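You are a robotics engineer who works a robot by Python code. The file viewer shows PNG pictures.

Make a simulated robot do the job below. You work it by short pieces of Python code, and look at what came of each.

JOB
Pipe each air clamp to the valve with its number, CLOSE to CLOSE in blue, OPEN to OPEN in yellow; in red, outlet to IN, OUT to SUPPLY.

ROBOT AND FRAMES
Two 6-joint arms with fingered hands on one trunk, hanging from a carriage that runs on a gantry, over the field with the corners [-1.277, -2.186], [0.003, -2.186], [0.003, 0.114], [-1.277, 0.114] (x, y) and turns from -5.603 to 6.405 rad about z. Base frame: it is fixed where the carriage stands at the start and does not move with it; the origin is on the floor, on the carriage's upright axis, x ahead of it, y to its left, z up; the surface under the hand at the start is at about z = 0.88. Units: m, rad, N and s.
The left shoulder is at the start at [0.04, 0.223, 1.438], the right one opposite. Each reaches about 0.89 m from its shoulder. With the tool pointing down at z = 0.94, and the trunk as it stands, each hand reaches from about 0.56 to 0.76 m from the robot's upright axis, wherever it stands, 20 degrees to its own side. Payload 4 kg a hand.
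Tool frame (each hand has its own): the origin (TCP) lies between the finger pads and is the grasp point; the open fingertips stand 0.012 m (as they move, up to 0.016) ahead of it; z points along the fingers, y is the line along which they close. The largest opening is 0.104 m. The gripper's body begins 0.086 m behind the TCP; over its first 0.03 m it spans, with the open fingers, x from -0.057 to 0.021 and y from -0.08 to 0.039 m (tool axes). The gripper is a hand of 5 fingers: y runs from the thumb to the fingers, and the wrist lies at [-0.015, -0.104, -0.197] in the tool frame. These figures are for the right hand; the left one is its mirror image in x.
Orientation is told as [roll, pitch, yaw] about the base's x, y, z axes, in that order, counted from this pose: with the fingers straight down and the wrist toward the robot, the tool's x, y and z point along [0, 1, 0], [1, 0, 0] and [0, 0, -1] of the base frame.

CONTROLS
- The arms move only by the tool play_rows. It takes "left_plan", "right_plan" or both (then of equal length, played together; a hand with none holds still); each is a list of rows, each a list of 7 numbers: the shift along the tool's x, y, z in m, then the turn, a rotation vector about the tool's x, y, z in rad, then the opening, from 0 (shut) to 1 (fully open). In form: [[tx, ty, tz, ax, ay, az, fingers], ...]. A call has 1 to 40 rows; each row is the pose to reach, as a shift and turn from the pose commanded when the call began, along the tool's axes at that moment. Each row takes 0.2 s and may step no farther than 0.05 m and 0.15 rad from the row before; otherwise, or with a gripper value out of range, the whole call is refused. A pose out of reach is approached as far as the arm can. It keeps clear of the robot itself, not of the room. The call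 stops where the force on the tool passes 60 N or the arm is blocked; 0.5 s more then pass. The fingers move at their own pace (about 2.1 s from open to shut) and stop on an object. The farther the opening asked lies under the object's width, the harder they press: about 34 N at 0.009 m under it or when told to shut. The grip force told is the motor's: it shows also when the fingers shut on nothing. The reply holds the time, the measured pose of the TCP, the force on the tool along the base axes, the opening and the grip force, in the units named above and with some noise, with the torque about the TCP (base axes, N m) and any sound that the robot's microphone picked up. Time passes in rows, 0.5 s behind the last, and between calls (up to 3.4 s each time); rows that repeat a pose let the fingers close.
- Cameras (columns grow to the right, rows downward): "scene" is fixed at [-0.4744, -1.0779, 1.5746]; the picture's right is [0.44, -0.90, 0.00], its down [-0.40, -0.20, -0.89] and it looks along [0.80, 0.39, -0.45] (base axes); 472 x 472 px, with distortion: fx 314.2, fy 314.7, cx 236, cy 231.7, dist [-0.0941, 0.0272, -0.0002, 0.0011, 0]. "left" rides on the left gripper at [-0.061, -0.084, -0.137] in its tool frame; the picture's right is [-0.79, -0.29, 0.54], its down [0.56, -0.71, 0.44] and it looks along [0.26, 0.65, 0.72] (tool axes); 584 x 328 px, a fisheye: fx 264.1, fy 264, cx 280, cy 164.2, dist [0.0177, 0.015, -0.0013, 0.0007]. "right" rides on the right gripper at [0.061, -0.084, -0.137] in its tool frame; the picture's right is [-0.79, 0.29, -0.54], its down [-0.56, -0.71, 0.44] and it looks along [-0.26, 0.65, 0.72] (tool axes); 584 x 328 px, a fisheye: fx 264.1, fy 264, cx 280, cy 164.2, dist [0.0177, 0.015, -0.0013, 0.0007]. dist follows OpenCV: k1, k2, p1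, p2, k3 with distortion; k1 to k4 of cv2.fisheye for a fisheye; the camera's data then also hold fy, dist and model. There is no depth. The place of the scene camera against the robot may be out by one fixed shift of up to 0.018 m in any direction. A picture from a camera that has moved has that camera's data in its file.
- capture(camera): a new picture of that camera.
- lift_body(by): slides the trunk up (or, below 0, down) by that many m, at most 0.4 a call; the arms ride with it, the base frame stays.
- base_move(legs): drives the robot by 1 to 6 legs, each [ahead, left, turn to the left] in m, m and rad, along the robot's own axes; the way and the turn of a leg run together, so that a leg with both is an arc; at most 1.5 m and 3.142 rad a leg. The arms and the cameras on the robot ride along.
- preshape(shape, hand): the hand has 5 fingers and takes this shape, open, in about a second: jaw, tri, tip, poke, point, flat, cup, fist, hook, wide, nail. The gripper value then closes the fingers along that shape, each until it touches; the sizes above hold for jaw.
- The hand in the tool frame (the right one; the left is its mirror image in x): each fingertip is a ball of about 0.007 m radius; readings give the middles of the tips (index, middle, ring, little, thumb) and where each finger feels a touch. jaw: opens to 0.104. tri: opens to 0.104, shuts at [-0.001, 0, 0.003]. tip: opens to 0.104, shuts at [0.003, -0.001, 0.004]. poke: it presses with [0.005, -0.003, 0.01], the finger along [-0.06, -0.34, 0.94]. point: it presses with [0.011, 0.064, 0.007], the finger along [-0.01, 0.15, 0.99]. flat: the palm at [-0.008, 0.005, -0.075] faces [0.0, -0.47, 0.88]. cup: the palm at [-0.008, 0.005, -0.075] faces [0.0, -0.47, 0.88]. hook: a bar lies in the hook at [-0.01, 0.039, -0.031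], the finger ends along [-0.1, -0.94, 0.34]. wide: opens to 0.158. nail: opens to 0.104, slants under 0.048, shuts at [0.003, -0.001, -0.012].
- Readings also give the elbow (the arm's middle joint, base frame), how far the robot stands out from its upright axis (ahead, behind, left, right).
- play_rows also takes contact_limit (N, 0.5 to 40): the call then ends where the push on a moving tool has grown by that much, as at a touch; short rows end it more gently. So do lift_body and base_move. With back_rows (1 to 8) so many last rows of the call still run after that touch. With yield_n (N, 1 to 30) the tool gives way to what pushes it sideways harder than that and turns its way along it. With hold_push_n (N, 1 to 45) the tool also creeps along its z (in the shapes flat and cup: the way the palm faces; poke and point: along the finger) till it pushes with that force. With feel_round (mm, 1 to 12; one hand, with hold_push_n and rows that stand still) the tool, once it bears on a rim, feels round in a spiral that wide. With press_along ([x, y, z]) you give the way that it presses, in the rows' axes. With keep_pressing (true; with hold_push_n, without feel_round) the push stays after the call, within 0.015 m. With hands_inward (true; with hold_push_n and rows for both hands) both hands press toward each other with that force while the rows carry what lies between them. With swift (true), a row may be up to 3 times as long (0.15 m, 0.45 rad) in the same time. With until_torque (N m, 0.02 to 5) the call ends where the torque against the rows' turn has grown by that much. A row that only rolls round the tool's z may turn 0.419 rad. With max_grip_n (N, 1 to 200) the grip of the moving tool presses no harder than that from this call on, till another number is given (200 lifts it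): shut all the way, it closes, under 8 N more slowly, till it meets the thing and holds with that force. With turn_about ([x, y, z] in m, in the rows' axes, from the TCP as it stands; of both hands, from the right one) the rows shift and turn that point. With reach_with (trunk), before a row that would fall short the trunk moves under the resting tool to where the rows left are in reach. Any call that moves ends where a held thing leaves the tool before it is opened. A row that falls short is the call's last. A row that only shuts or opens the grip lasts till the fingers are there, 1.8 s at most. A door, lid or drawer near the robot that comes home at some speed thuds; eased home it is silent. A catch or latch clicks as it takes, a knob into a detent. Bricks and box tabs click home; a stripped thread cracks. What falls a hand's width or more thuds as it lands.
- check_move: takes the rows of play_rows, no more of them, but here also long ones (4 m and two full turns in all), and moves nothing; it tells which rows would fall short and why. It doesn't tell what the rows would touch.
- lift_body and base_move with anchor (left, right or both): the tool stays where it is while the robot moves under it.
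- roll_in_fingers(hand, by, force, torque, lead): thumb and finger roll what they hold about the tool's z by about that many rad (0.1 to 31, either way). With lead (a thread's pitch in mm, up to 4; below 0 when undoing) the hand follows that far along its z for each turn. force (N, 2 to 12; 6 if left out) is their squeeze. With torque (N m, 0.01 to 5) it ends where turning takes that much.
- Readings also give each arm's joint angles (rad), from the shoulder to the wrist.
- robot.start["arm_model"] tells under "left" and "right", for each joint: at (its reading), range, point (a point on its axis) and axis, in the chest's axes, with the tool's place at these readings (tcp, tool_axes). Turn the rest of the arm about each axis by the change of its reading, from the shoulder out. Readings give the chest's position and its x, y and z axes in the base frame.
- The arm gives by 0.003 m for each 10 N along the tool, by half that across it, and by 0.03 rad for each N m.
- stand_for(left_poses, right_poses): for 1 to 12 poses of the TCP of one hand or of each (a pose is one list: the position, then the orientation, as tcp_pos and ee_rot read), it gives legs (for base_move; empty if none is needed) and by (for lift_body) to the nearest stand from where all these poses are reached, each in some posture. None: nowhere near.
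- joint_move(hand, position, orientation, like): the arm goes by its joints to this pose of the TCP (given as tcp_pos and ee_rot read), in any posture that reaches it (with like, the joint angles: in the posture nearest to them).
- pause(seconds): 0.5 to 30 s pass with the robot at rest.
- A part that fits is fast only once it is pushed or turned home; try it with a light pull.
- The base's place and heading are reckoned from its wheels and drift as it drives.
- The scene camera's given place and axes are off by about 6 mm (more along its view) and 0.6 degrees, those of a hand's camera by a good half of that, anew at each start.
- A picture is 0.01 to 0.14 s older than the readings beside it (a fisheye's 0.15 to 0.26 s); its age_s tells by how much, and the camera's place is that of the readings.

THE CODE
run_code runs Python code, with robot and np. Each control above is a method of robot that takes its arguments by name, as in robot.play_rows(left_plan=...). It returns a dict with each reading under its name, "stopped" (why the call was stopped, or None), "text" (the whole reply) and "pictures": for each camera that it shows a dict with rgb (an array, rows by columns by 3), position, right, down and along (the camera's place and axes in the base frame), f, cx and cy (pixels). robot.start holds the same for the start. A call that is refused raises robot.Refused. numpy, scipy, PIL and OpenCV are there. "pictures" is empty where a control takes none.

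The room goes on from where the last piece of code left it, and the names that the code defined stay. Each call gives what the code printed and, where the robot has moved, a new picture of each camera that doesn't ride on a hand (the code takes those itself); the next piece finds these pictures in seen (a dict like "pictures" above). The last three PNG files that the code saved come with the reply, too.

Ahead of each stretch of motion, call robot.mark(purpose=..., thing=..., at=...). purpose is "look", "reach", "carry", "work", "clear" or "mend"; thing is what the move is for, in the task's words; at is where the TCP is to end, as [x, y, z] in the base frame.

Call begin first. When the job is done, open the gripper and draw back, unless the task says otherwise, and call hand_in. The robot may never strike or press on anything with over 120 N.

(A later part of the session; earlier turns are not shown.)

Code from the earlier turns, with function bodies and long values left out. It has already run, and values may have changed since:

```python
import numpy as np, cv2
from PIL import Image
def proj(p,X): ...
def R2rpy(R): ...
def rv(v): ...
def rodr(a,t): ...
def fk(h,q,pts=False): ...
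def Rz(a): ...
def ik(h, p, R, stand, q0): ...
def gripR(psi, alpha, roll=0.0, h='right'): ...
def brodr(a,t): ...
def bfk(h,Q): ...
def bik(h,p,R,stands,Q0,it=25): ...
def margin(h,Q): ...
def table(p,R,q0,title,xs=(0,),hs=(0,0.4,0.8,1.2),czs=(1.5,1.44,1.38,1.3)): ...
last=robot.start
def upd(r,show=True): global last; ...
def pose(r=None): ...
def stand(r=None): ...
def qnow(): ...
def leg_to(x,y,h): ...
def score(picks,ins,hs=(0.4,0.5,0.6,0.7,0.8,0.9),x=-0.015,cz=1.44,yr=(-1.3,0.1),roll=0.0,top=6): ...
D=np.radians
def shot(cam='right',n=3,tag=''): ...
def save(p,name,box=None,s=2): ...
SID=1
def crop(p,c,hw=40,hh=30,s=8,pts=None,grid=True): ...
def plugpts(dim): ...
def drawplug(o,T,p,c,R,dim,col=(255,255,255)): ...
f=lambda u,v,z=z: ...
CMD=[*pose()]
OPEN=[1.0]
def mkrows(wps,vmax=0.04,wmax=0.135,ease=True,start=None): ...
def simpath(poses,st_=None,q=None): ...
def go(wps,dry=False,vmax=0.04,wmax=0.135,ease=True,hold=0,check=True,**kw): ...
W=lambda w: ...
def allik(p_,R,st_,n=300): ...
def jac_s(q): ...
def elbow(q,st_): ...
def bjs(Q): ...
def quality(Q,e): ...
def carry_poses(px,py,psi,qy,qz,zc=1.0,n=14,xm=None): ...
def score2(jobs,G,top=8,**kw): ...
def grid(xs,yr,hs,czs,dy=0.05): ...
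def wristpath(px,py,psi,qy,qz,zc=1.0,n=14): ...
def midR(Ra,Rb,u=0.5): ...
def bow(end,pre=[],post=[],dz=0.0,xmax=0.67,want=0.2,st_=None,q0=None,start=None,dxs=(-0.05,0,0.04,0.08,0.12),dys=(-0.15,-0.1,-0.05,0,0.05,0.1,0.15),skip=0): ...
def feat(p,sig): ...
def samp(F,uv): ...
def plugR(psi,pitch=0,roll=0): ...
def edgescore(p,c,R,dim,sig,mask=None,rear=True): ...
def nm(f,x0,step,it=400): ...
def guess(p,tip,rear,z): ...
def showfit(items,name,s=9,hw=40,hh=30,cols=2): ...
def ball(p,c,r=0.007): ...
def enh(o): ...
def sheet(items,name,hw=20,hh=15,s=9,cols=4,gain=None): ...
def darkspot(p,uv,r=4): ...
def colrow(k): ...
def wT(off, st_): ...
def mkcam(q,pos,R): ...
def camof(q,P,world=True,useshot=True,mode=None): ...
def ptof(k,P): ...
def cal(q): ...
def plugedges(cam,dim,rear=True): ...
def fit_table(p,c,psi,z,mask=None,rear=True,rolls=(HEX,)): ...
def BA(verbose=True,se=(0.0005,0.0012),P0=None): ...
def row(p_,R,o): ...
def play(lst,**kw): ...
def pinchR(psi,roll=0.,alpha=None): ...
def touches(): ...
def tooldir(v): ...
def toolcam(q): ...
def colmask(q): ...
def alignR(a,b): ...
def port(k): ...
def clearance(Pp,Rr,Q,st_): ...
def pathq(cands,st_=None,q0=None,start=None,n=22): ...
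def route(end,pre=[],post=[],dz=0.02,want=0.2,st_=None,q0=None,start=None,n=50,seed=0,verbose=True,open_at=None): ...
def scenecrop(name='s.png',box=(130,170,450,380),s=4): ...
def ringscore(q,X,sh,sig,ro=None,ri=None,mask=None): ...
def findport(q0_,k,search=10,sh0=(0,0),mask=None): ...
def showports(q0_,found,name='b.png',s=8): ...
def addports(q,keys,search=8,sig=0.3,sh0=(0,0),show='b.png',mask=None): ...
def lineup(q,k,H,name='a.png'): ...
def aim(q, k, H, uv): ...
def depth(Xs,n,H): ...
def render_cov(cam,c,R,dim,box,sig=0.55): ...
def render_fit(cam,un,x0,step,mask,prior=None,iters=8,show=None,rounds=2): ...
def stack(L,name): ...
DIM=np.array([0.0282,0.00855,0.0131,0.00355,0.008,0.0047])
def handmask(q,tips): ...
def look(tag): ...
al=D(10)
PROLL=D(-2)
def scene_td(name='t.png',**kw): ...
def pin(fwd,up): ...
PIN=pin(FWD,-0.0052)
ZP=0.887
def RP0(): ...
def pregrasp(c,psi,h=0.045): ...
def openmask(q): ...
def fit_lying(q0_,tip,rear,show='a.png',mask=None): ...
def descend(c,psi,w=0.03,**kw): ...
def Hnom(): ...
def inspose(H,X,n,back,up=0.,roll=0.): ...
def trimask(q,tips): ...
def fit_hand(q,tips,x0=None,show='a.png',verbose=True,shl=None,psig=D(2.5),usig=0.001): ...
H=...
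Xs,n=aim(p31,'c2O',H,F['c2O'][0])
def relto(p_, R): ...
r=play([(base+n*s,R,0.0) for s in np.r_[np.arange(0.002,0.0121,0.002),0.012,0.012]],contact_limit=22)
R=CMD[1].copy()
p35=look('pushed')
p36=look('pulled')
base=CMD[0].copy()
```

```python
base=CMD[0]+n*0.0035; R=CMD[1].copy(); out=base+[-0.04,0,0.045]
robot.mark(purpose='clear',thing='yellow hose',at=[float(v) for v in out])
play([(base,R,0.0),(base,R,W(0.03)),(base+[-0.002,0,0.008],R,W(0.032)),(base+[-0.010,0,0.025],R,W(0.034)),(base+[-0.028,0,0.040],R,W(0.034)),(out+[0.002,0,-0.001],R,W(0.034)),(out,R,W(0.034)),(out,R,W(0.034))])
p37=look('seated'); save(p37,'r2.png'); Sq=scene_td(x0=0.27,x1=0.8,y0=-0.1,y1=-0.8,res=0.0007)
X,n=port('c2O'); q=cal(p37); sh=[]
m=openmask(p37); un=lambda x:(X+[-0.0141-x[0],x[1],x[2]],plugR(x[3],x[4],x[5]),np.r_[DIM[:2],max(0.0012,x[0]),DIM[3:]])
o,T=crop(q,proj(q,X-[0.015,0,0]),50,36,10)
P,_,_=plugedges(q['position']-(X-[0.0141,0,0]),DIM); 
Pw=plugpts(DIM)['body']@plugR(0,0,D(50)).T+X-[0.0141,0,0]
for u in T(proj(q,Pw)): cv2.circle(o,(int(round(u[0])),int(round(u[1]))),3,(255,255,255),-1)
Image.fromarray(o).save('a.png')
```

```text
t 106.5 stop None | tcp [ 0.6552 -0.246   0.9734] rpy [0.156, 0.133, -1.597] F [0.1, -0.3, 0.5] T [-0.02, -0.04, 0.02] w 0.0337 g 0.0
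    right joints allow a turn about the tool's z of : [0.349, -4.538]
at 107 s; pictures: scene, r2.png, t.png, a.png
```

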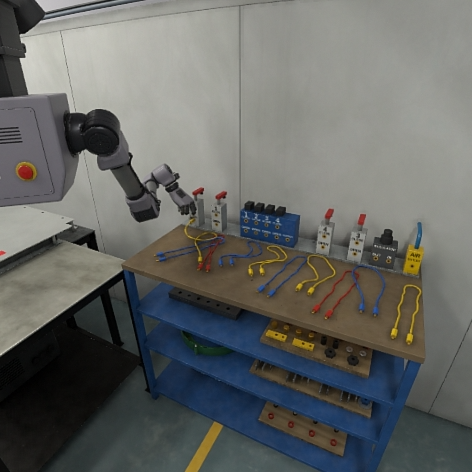

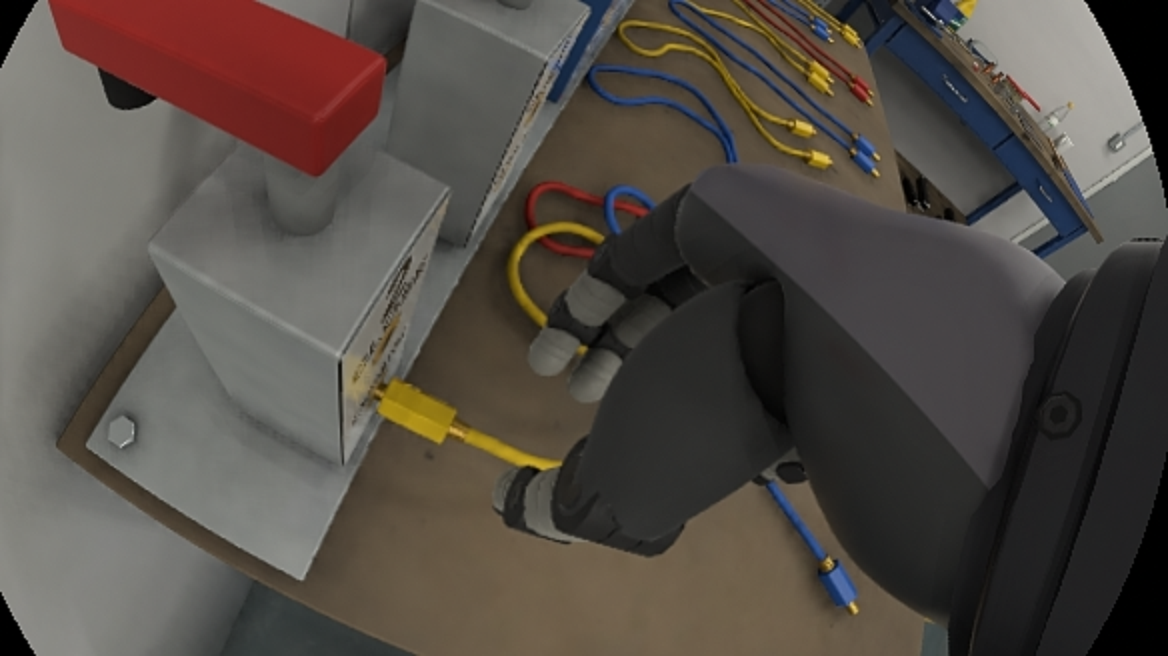

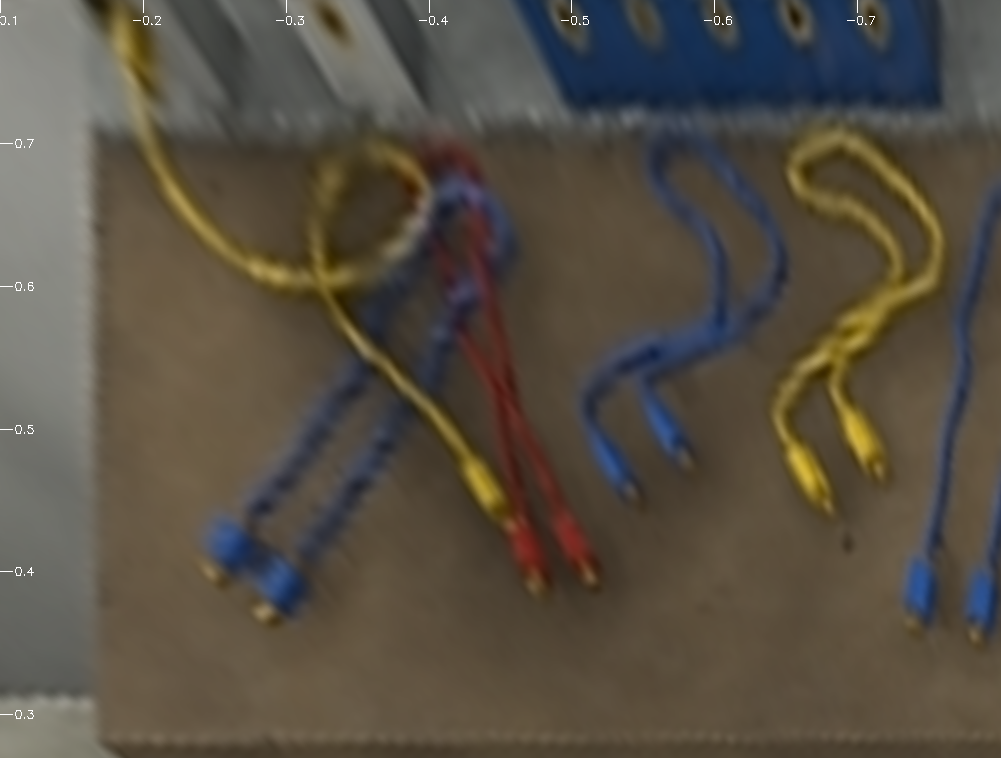

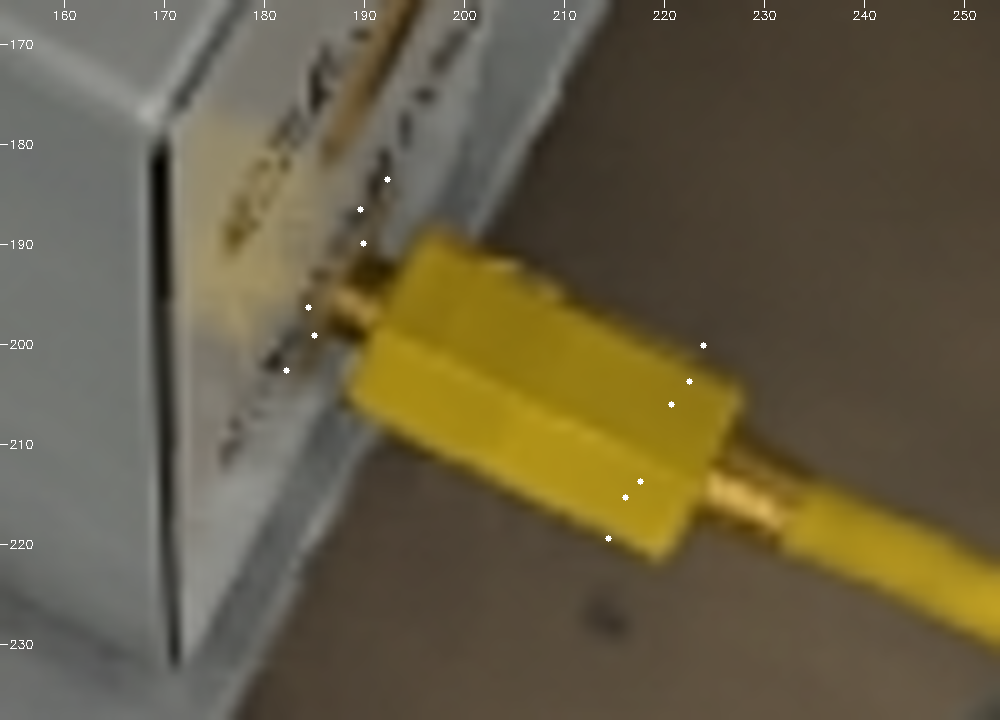

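```python
IROLL=D(10)
def carry_poses(px,py,psi,qy,qz,n=12):
    Wt=np.array([-0.015,-0.104,-0.197]); Ra=gripR(psi,al,PROLL); Rb=gripR(0,al,IROLL)
    out=[(np.array([px,py,0.893]),Ra),(np.array([px,py,0.95]),Ra)]
    wa=np.array([px,py,0.95])+Ra@Wt; wb=np.array([0.645,qy,qz+0.02])+Rb@Wt
    for u in np.linspace(0,1,n)[1:]:
        R=gripR(psi*(1-u),al,PROLL*(1-u)+IROLL*u); p_=wa+(wb-wa)*u-R@Wt; p_[2]+=0.03*np.sin(np.pi*u); p_[0]=min(p_[0],0.645); out.append((p_,R))
    out.append((np.array([0.705,qy,qz+0.005]),Rb)); return out
def score2(jobs,G,top=6):
    M=[]
    for j in jobs:
        m=[]; P=carry_poses(*j); k=len(P)//2
        Qm,e=bik('right',*P[k],G,[0.2,0.5,1.3,0.3,-1.2,0.5],40); m={k:quality(Qm,e)}
        for rng_ in (range(k-1,-1,-1),range(k+1,len(P))):
            Q=Qm
            for i in rng_: Q,e=bik('right',*P[i],G,Q,12); m[i]=quality(Q,e)
        m=np.array([m[i] for i in range(len(P))]); M+=[m[:2].min(0),m[2:-1].min(0),m[-1]]
    M=np.array(M); m=M.min(0)
    for i in np.argsort(-m)[:top]: print(G[i],np.round(m[i],2),np.round(M[:,i],2))
    return m
G=grid([-0.012],(-0.6,-0.1),(0.4,0.5,0.55,0.6,0.65,0.7),(1.438,),0.025)
print('Y1 R'); score2([(0.46,-0.44,D(207),-0.58,0.925)],G)
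print('Y1 R + Y2'); score2([(0.46,-0.44,D(207),-0.58,0.925),(0.47,-0.67,D(205),-0.53,0.925),(0.495,-0.71,D(205),-0.374,0.925)],G)
G=grid([-0.012],(-0.6,-0.1),(0.4,0.5,0.6,0.7),(1.36,1.40,1.44,1.48),0.025)
print('heights'); score2([(0.46,-0.44,D(207),-0.58,0.925),(0.47,-0.67,D(205),-0.53,0.925),(0.495,-0.71,D(205),-0.374,0.925)],G);
```

```text
Y1 R
[-0.012 -0.275  0.6    1.438] 0.4 [0.41 0.4  0.42]
[-0.012 -0.275  0.55   1.438] 0.39 [0.4  0.39 0.39]
[-0.012 -0.25   0.55   1.438] 0.38 [0.43 0.43 0.38]
[-0.012 -0.3    0.65   1.438] 0.38 [0.39 0.38 0.46]
[-0.012 -0.225  0.55   1.438] 0.37 [0.39 0.39 0.37]
[-0.012 -0.3    0.6    1.438] 0.36 [0.46 0.36 0.43]
Y1 R + Y2
[-0.012 -0.375  0.6    1.438] 0.18 [0.33 0.28 0.41 0.2  0.21 0.39 0.22 0.24 0.18]
[-0.012 -0.35   0.55   1.438] 0.18 [0.28 0.31 0.39 0.25 0.26 0.36 0.23 0.28 0.18]
[-0.012 -0.35   0.6    1.438] 0.17 [0.38 0.3  0.42 0.18 0.17 0.4  0.2  0.22 0.23]
[-0.012 -0.325  0.55   1.438] 0.16 [0.33 0.33 0.39 0.23 0.24 0.38 0.16 0.25 0.23]
[-0.012 -0.325  0.5    1.438] 0.15 [0.23 0.35 0.35 0.29 0.31 0.34 0.15 0.3  0.17]
[-0.012 -0.4    0.65   1.438] 0.14 [0.37 0.25 0.41 0.14 0.14 0.4  0.18 0.19 0.18]
heights
[-0.012 -0.325  0.5    1.4  ] 0.19 [0.22 0.24 0.41 0.19 0.2  0.39 0.22 0.23 0.26]
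[-0.012 -0.35   0.6    1.44 ] 0.18 [0.38 0.3  0.42 0.19 0.18 0.4  0.21 0.22 0.23]
[-0.012 -0.375  0.6    1.44 ] 0.18 [0.33 0.28 0.41 0.21 0.22 0.38 0.23 0.25 0.18]
[-0.012 -0.375  0.7    1.48 ] 0.17 [0.52 0.39 0.39 0.24 0.22 0.37 0.19 0.25 0.17]
[-0.012 -0.35   0.5    1.4  ] 0.17 [0.17 0.22 0.4  0.22 0.21 0.39 0.24 0.25 0.22]
[-0.012 -0.3    0.5    1.4  ] 0.17 [0.27 0.26 0.43 0.17 0.17 0.4  0.18 0.22 0.3 ]
at 107 s; pictures: none, as the robot has not moved
```

```python
def drive(x,y,h):
    global SID
    r=upd(robot.base_move(legs=[leg_to(x,y,h)])); SID+=1; CMD[:]=pose(); print('stand',stand()); return r
def pregrasp(c,psi,h=0.05,back=0.014):
    Rg=gripR(psi,al,PROLL); return np.r_[c[:2],ZP]-Rg@PIN+[-back*np.cos(psi),-back*np.sin(psi),h],Rg
e=pregrasp([0.457,-0.439],D(209))
robot.mark(purpose='reach',thing='yellow hose',at=[float(v) for v in e[0]])
drive(-0.012,-0.36,0.58)
p38=look('after drive')
go(route((*e,W(0.033)),dz=0.02),wmax=0.14,hold=1)
p39=look('pre'); save(p39,'r2.png'); save(p38,'r.png')
```

```text
t 108.3 stop None | tcp [ 0.6497 -0.4927  0.9741] rpy [0.155, 0.136, -1.719] F [1.3, -0.1, 0.2] T [-0.04, -0.03, -0.01] w 0.0338 g 0.2
stand [-0.0096 -0.3603  0.586   1.4389]
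route [0. 0. 0. 0. 0. 0.] q min 0.13 len 0.20 rows 30 clear 0.046
rows 29 max err 0.0000 min margin 0.13 max dq 0.17 end q [ 0.04  0.54  1.72  1.26 -1.73 -1.24]
t 114.5 stop None | tcp [ 0.4704 -0.4316  0.9424] rpy [0.169, -0.035, 2.074] F [-0.5, 0.7, 0.4] T [0.01, -0.02, 0.03] w 0.0333 g 0.0
    right joints allow a turn about the tool's z of : [3.316, -0.349]
at 114 s; pictures: scene, r2.png, r.png
```

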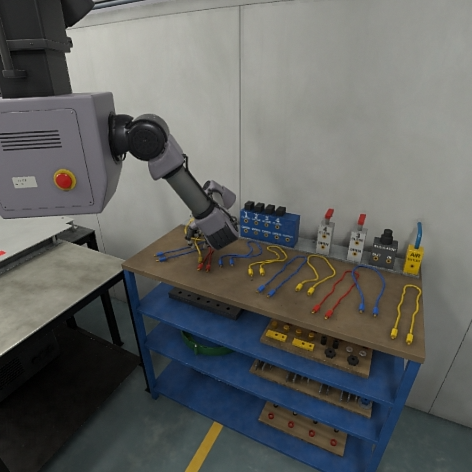

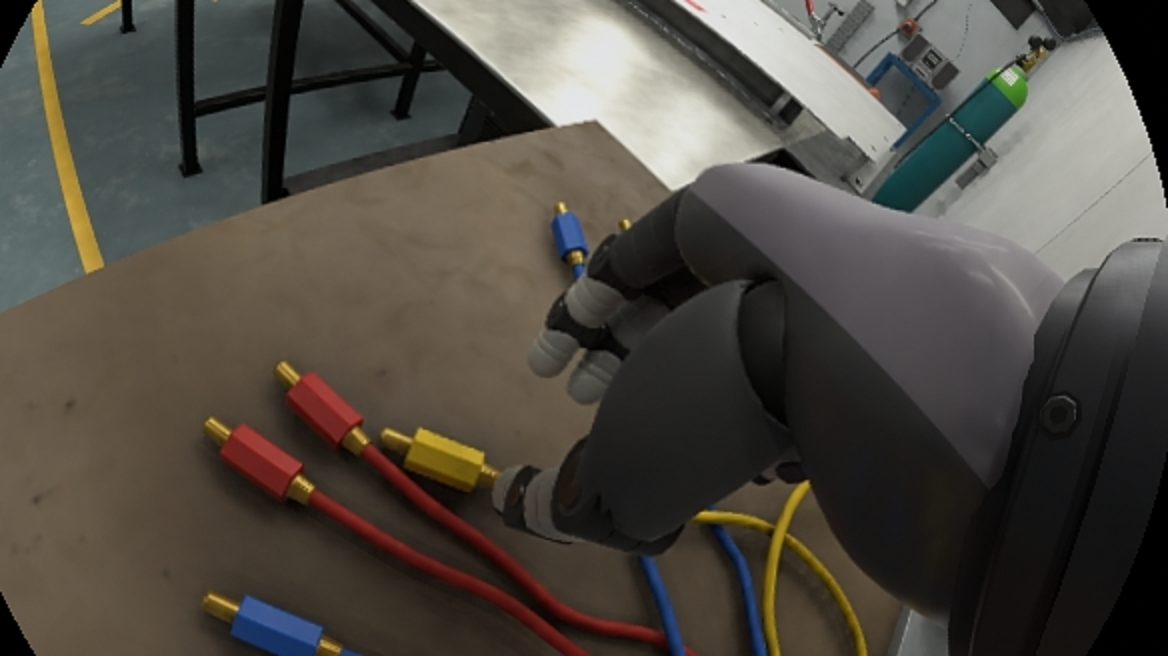

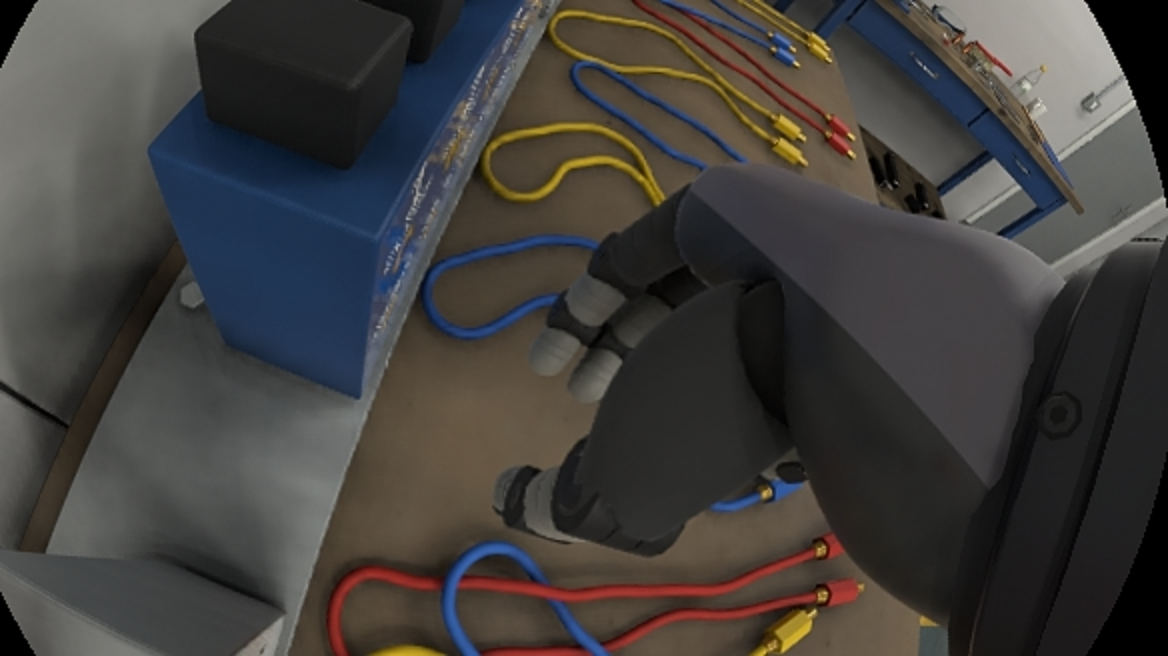

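```python
def footprint(q0_,c,psi,w=0.03,lat=0.0,name='b.png',z=0.8845,fwd=0.):
    q=cal(q0_); res=0.0002; f_=np.arange(0.05,-0.09,-res); l_=np.arange(-0.05,0.05,res); Fg,Lg=np.meshgrid(f_,l_); B=plugR(psi)
    X=np.c_[Fg.ravel(),Lg.ravel(),0*Fg.ravel()]@B.T+[c[0],c[1],z]; uv=proj(q,X).reshape(*Fg.shape,2).astype(np.float32); o=cv2.remap(q['rgb'],uv[...,0],uv[...,1],cv2.INTER_CUBIC)
    px=lambda f,l:(int(round((0.05-f)/res)),int(round((l+0.05)/res)))
    for f,l in ((0.007,-1),(-0.011,-1),(-0.0013,1)): cv2.circle(o,px(f+fwd,lat+l*(w/2+0.008)),int(0.007/res),(0,255,0),1)
    cv2.rectangle(o,px(0.0141,-0.0075),px(-0.0141,0.0075),(255,255,255),1)
    Image.fromarray(o).save(name)
c,psi=fit_lying(p39,(191.5,217.5),(249,240))
footprint(p39,c,psi,w=0.024,lat=-0.002)
```

```text
lying [ 0.4534 -0.4462] dz -0.2 psi,pitch,roll [215.9   0.2  29.7] rms 8.1
at 114 s; pictures: a.png, b.png
```

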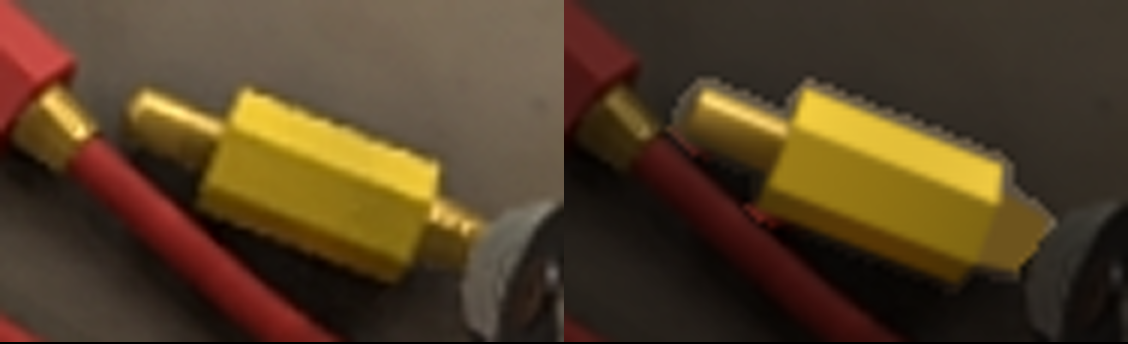

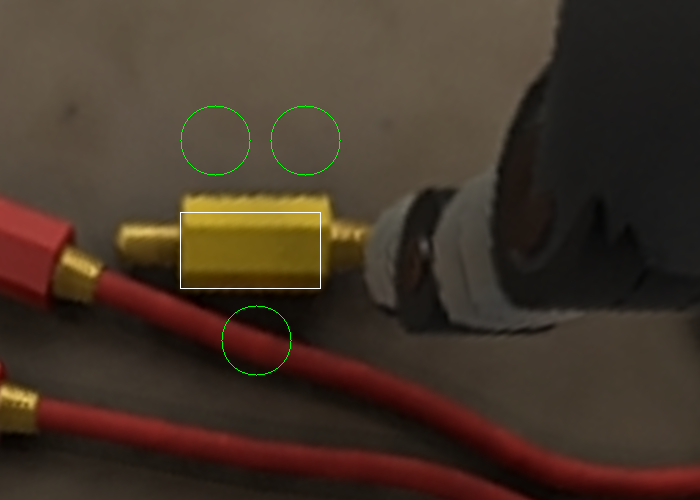

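```python
ZT=0.8935
def graspose(c,psi,lat=0.,fwd=0.,dz=0.):
    Rg=gripR(psi,al,PROLL); g=np.r_[c[:2],ZP]-Rg@PIN+plugR(psi)@np.array([fwd,lat,0]); g[2]=ZT+dz; return g,Rg
def shut(w,grip=20):
    a=CMD[0].copy(); R=CMD[1].copy()
    play([(a,R,W(w)),(a,R,W(w)),(a,R,0.0),(a,R,0.0)],max_grip_n=grip,hold_push_n=4,press_along=tooldir([0,0,-1])); touches()
g,Rg=graspose(c,psi,lat=-0.003); d=plugR(psi)[:,0]
robot.mark(purpose='reach',thing='yellow hose',at=[float(v) for v in g])
go([(g-0.026*d+[0,0,0.018],Rg,W(0.024)),(g-0.025*d+[0,0,0.004],Rg,W(0.024)),(g-0.018*d+[0,0,0.0012],Rg,W(0.024)),(g+[0,0,0.0008],Rg,W(0.024))],vmax=0.009,wmax=0.06,hold=1); touches()
p40=look('down'); save(p40,'r.png',(150,120,350,280),6)
```

```text
rows 10 max err 0.0000 min margin 0.18 max dq 0.06 end q [ 0.03  0.46  1.6   1.15 -1.77 -1.45]
t 116.9 stop None | tcp [ 0.4529 -0.4425  0.8944] rpy [0.178, -0.037, 2.198] F [0.1, -0.8, -0.6] T [0.01, 0.02, 0.02] w 0.0252 g 0.0
    right joints allow a turn about the tool's z of : [3.665, -0.349]
tips tool [ 0.0071  0.0208  0.004   0.0003 -0.0196  0.0024] world [ 0.4344 -0.4301  0.8925  0.4638 -0.4587  0.8914]
at 117 s; pictures: scene, r.png
```

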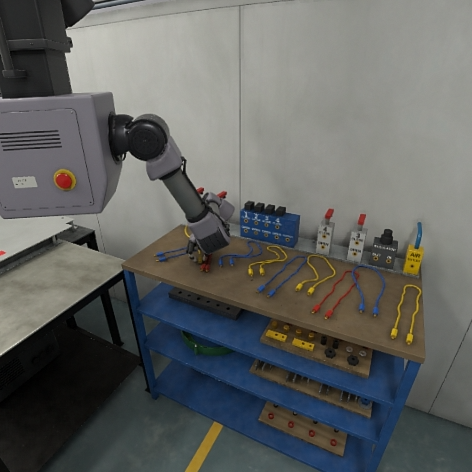

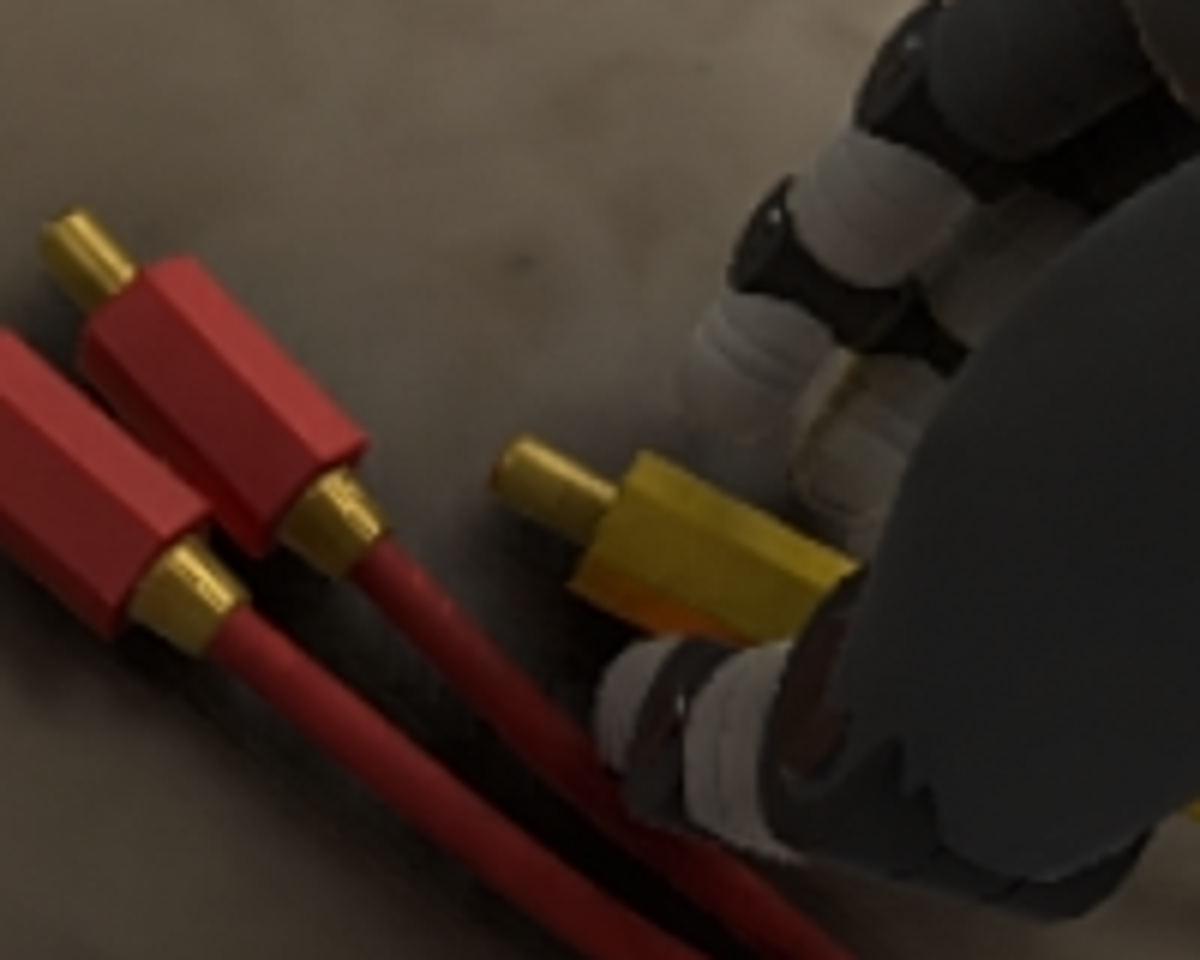

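```python
shut(0.024)
def carry(k,dz=0.04,back=0.045,up=0.006,roll=None,pre_extra=[],thing='hose',vmax=0.035):
    X,n=port(k); e=inspose(Hnom(),X,n,back,up,roll=IROLL if roll is None else roll); a=CMD[0].copy(); R=CMD[1].copy()
    wps=route((*e,0.0),pre=[(a+[0,0,0.012],R,0.0),(a+[0.003,0,0.04],midR(R,e[1],0.03),0.0)]+pre_extra,dz=dz)
    robot.mark(purpose='carry',thing=thing,at=[float(v) for v in e[0]])
    go(wps,vmax=vmax,wmax=0.14,hold=2); touches()
    q=look(k); save(q,'r2.png'); return q
ok=last['right_grip_force']>10 and 0.007<last['right_width']<0.017
if ok: p41=carry('v2O',dz=0.06,thing='yellow hose')
```

```text
t 119.0 stop None | tcp [ 0.4533 -0.4429  0.8926] rpy [0.178, -0.037, 2.198] F [-0.6, 0.6, 3.0] T [0.03, -0.02, 0.0] w 0.0123 g 19.9
    left_mean force : [-0.15, 0.05, 0.12]
    right_mean force : [-0.44, 0.45, 2.36]
    right_touch : [[0.0065, 0.0091, 0.0051], [-0.01, 0.0084, 0.0043], None, None, [-0.0007, -0.008, 0.0044]]
    right joints allow a turn about the tool's z of : [3.665, -0.349]
tips tool [ 0.0073  0.0134  0.0027  0.0003 -0.0111  0.0023] world [ 0.4392 -0.4365  0.8917  0.4592 -0.4522  0.89  ]
  touch 0 [0.0065, 0.0091, 0.0051] rel [-0.0008 -0.0043  0.0024] world [ 0.442  -0.4397  0.8891]
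  touch 1 [-0.01, 0.0084, 0.0043] rel [ 0.0002 -0.0054  0.0006] world [ 0.4556 -0.4306  0.8869]
  touch 4 [-0.0007, -0.008, 0.0044] rel [-0.001   0.0031  0.0021] world [ 0.4578 -0.4493  0.8879]
route [0. 0. 0. 0. 0. 0.] q min 0.21 len 0.32 rows 30 clear 0.025
rows 30 max err 0.0000 min margin 0.22 max dq 0.21 end q [ 0.14  0.45  1.44 -0.04 -1.69  2.13]
t 122.0 stop stopped in row 13 (right hand): the held thing left the tool; the commanded pose is now the measured one | tcp [ 0.5197 -0.4911  0.9941] rpy [0.181, 0.038, 0.852] F [0.3, 0.1, -0.4] T [-0.01, 0.01, 0.01] w 0.0001 g 0.2
    right joints allow a turn about the tool's z of : [1.92, -1.571]
    stopped in row 13 (right hand) : the held thing left the tool; the commanded pose is now the measured one
tips tool [ 0.0059  0.0079  0.0042 -0.0003 -0.0058  0.0024] world [ 0.5199 -0.4809  0.9907  0.5157 -0.4954  0.9919]
at 122 s; pictures: scene, r2.png
```

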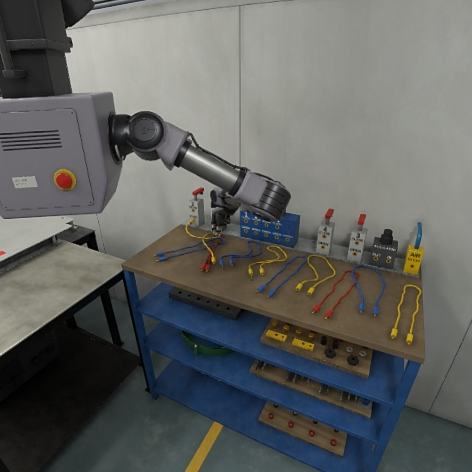

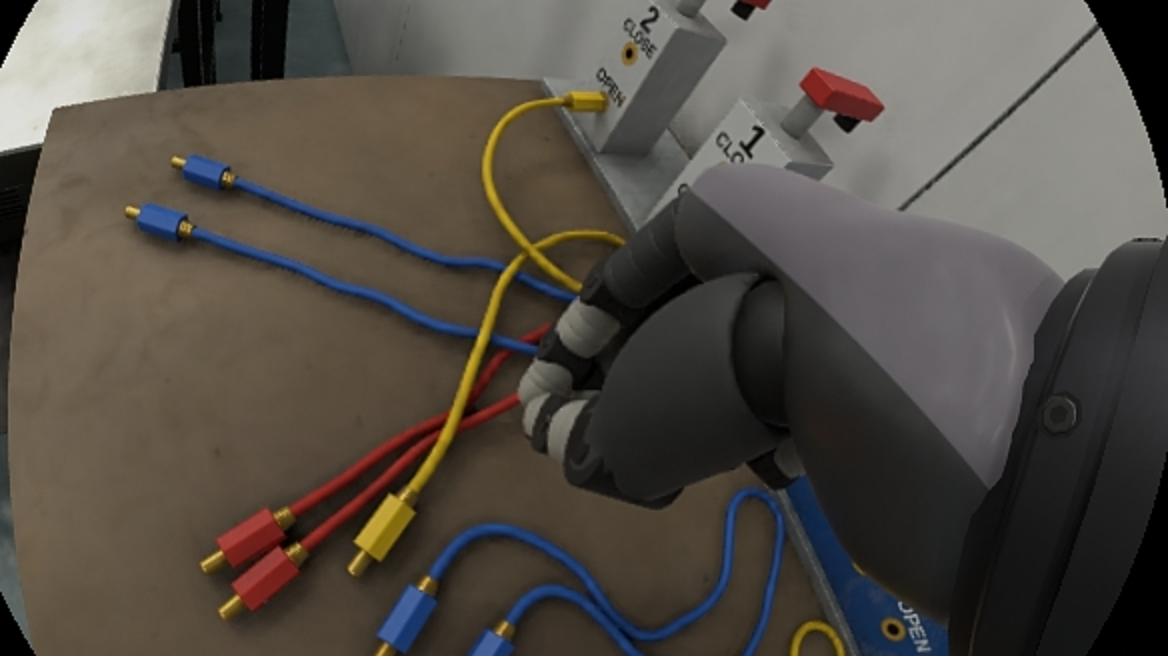

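```python
al=D(5); PROLL=D(-0.5); FWD=0.002; ZT=0.8922; PIN=pin(FWD,-0.0045); IROLL=D(14); OPEN[0]=0.0; print(PIN)
c,psi=fit_lying(p41,(177,285),(204.5,245),mask=np.ones((328,584),np.float32))
footprint(p41,c,psi,w=0.026,lat=0.0)
e=pregrasp(c,psi); print(e[0]); wps=route((*e,W(0.033)),dz=0.0); o=go(wps,dry=True)
score2([(c[0],c[1],psi,-0.58,0.925)],np.array([stand()]));
```

```text
[0.0016 0.     0.0047]
lying [ 0.4735 -0.4964] dz 0.2 psi,pitch,roll [219.3  -1.   28.7] rms 9.0
[ 0.4859 -0.4863  0.9415]
route [0. 0. 0. 0. 0. 0.] q min 0.23 len 0.06 rows 13 clear 0.084
rows 13 max err 0.0000 min margin 0.28 max dq 0.20 end q [-0.01  0.67  1.7   1.34 -1.73 -1.48]
every row is in reach
right fingertips at the last pose, as now bent (base frame): [[0.475, -0.484, 0.937], [0.489, -0.476, 0.936], [0.513, -0.472, 0.993], [0.527, -0.463, 1.0], [0.488, -0.491, 0.938]]
[-0.0096 -0.3608  0.586   1.4386] 0.26 [0.33 0.26 0.39]
at 122 s; pictures: scene, a.png, b.png
```

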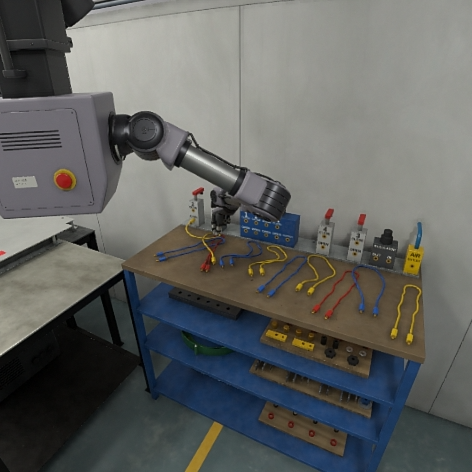

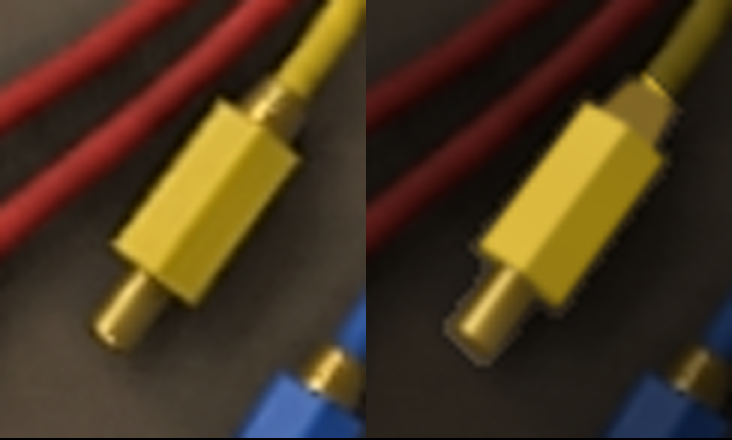

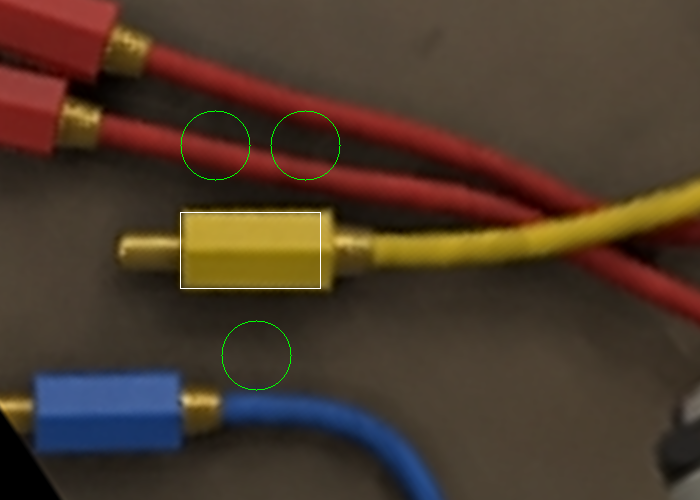

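```python
e=pregrasp(c,psi,h=0.045,back=-0.012)
robot.mark(purpose='mend',thing='yellow hose',at=[float(v) for v in e[0]])
go(route((*e,W(0.012)),dz=0.0),hold=1)
p42=look('pre'); save(p42,'r2.png')
q=cal(p42); print(proj(q,c+plugR(psi)[:,0]*0.027),proj(q,c-plugR(psi)[:,0]*0.022))
footprint(p42,c,psi,w=0.009,fwd=0.036)
```

```text
route [0. 0. 0. 0. 0. 0.] q min 0.22 len 0.08 rows 13 clear 0.100
rows 13 max err 0.0000 min margin 0.36 max dq 0.20 end q [-0.11  0.73  1.76  1.39 -1.65 -1.48]
t 125.0 stop None | tcp [ 0.4649 -0.5019  0.9355] rpy [0.09, -0.007, 2.259] F [0.1, -0.1, 0.0] T [0.03, 0.0, -0.01] w 0.0122 g 0.1
    right joints allow a turn about the tool's z of : [3.665, -0.349]
[227.6094 221.6376] [280.5459 250.0686]
at 125 s; pictures: scene, r2.png, b.png
```

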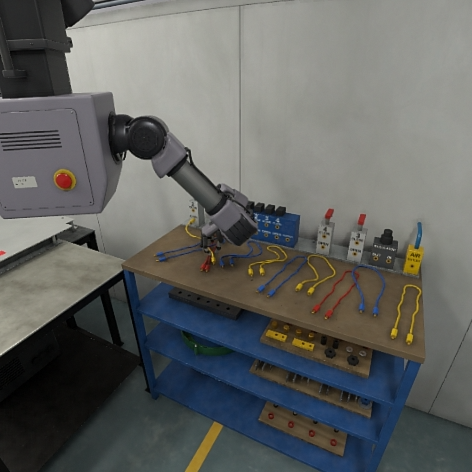

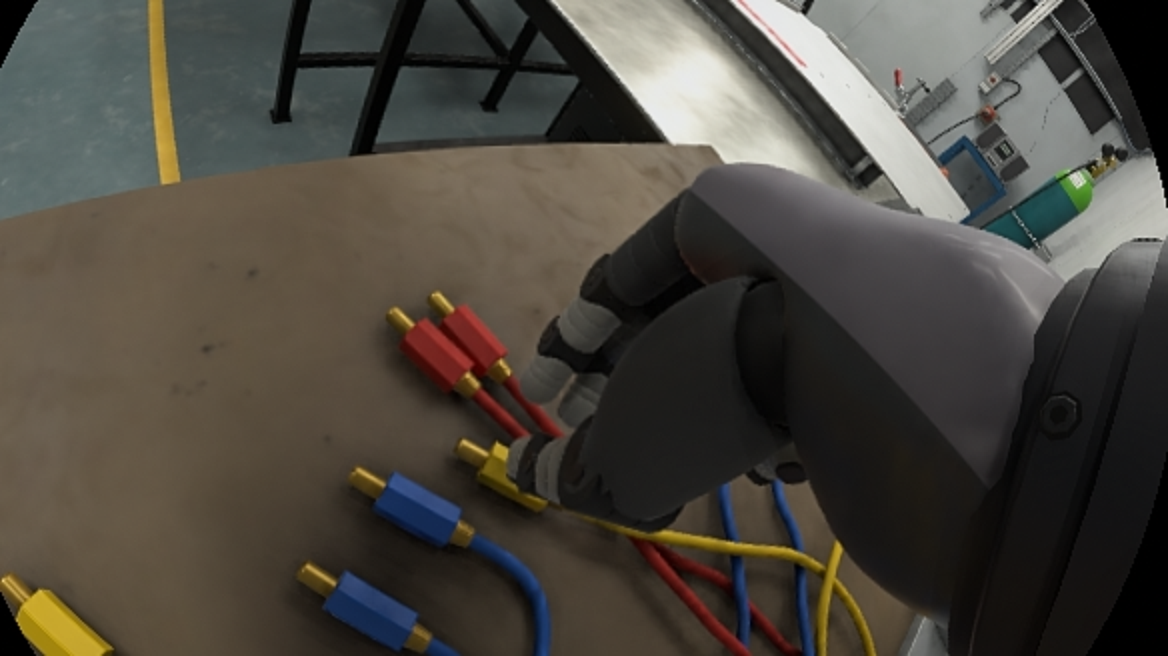

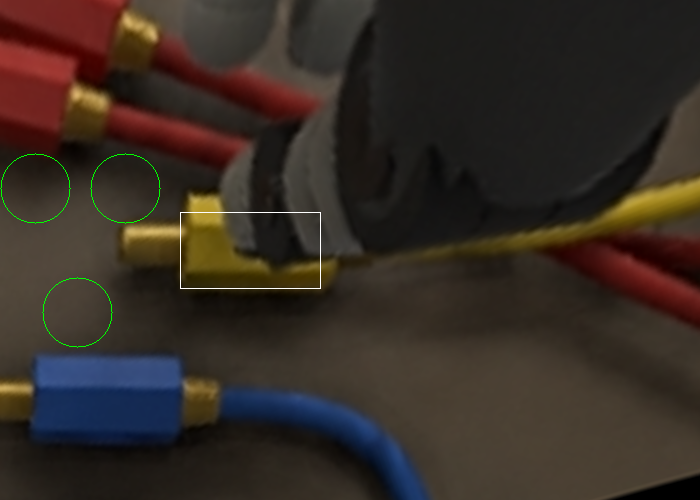

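```python
g,Rg=graspose(c,psi); d=plugR(psi)[:,0]; u=np.array([0,0,1.])
robot.mark(purpose='reach',thing='yellow hose',at=[float(v) for v in g])
play([(g+0.022*d+0.036*u,Rg,W(0.009)),(g+0.032*d+0.024*u,Rg,W(0.009)),(g+0.036*d+0.012*u,Rg,W(0.009)),(g+0.036*d+0.004*u,Rg,W(0.009)),(g+0.036*d+0.0015*u,Rg,W(0.012)),(g+0.034*d+0.0012*u,Rg,W(0.019)),(g+0.030*d+0.0012*u,Rg,W(0.024))]
     +[(g+s*d+0.0012*u,Rg,W(0.024)) for s in (0.024,0.017,0.010,0.004,0.0,0.0)]); touches()
p43=look('down'); save(p43,'r.png',(150,120,350,280),6)
```

```text
t 128.0 stop None | tcp [ 0.4729 -0.496   0.8929] rpy [0.09, -0.007, 2.255] F [-0.4, -0.4, 1.0] T [0.03, 0.03, 0.01] w 0.0252 g 0.0
    right_touch : [None, [-0.0145, 0.0167, 0.0126], None, None, None]
    right joints allow a turn about the tool's z of : [3.84, -0.349]
tips tool [ 0.0072  0.0192  0.0037 -0.0001 -0.0196  0.0038] world [ 0.4549 -0.4858  0.89    0.4851 -0.5113  0.889 ]
  touch 1 [-0.0145, 0.0167, 0.0126] rel [-0.0045 -0.002   0.0082] world [ 0.4726 -0.4746  0.8792]
at 128 s; pictures: scene, r.png
```

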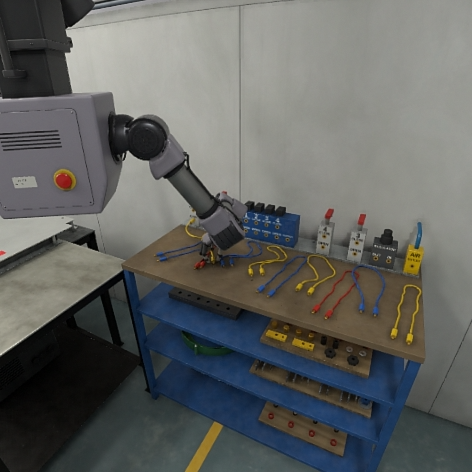

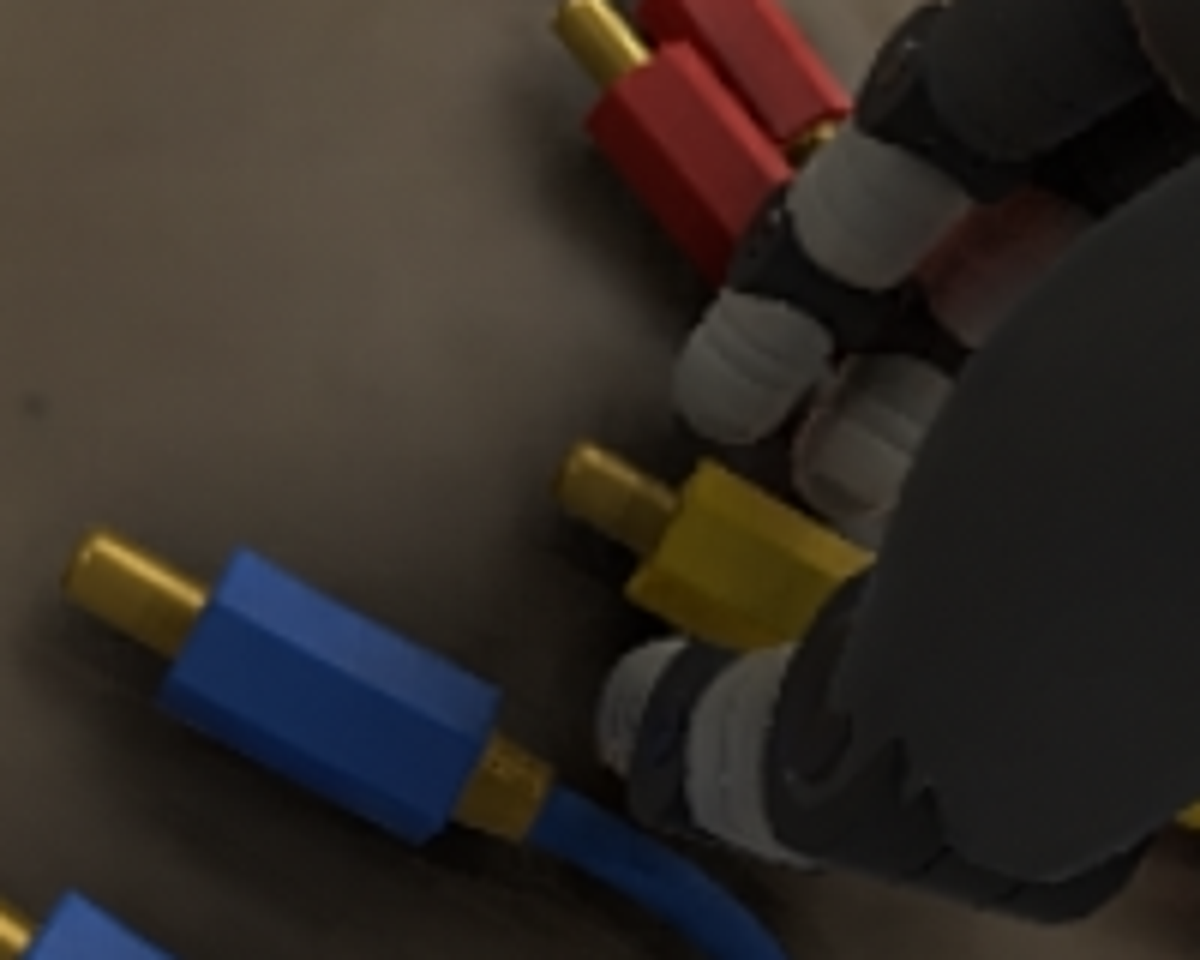

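```python
m=np.ones((328,584),np.float32); cv2.fillPoly(m,[np.array([(248,232),(258,224),(280,224),(290,212),(300,200),(330,150),(400,150),(400,300),(248,300)])],0)
c2,psi2=fit_lying(p43,(243,199),(310,236),mask=m); print((c2-c)@plugR(psi))
g2,_=graspose(c2,psi); a,_=pose(); dl=g2-a; dl[2]=0; print(dl)
def shut(w,grip=12,push=6):
    a=CMD[0].copy(); R=CMD[1].copy()
    play([(a,R,W(w)),(a,R,W(w)),(a,R,0.0),(a,R,0.0)],max_grip_n=grip,hold_push_n=push,press_along=tooldir([0,0,-1])); touches()
play([(CMD[0]+dl*0.6,CMD[1],W(0.024)),(CMD[0]+dl,CMD[1],W(0.024))])
shut(0.024)
p44=look('shut'); UP0=0.0; H=fit_hand(p44,p44['tips'],usig=0.003)
```

```text
lying [ 0.4774 -0.493 ] dz 0.1 psi,pitch,roll [217.4  -1.1  29.5] rms 3.6
[-0.0052 -0.0001 -0.0001]
[0.0061 0.0042 0.    ]
t 128.9 stop None | tcp [ 0.4795 -0.49    0.8937] rpy [0.091, -0.005, 2.254] F [-0.8, -0.9, 0.3] T [0.0, -0.02, 0.03] w 0.0247 g 0.1
    right joints allow a turn about the tool's z of : [3.84, -0.349]
t 130.4 stop None | tcp [ 0.4803 -0.4892  0.8908] rpy [0.088, -0.009, 2.257] F [-2.0, 0.4, 5.6] T [0.08, -0.03, 0.02] w 0.0139 g 12.4
    left_mean force : [0.22, -0.16, -0.19]
    right_mean force : [-1.74, 0.85, 5.3]
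    right_touch : [[0.0074, 0.0086, 0.0054], [-0.0125, 0.0094, 0.0075], None, None, [0.0002, -0.0081, 0.0036]]
    right joints allow a turn about the tool's z of : [3.84, -0.349]
tips tool [ 0.0072  0.0137  0.004  -0.0001 -0.0151  0.0029] world [ 0.4658 -0.4833  0.8876  0.4897 -0.501   0.8878]
  touch 0 [0.0074, 0.0086, 0.0054] rel [ 0.0002 -0.0051  0.0014] world [ 0.4688 -0.4875  0.8861]
  touch 1 [-0.0125, 0.0094, 0.0075] rel [-0.003  -0.0044  0.0053] world [ 0.4834 -0.4744  0.8823]
  touch 4 [0.0002, -0.0081, 0.0036] rel [0.0003 0.007  0.0007] world [ 0.485  -0.4958  0.8872]
in hand fwd,lat,up [0.8 0.2 0.3] yaw,pitch,roll [-2.1 -3.1 29.5] rms 3.1 | fingers lat 0.7 yaw 0.3 | tip off [ 0.7 -0.7 -1.2] [231.9 188.8]
at 130 s; pictures: scene, a.png
```

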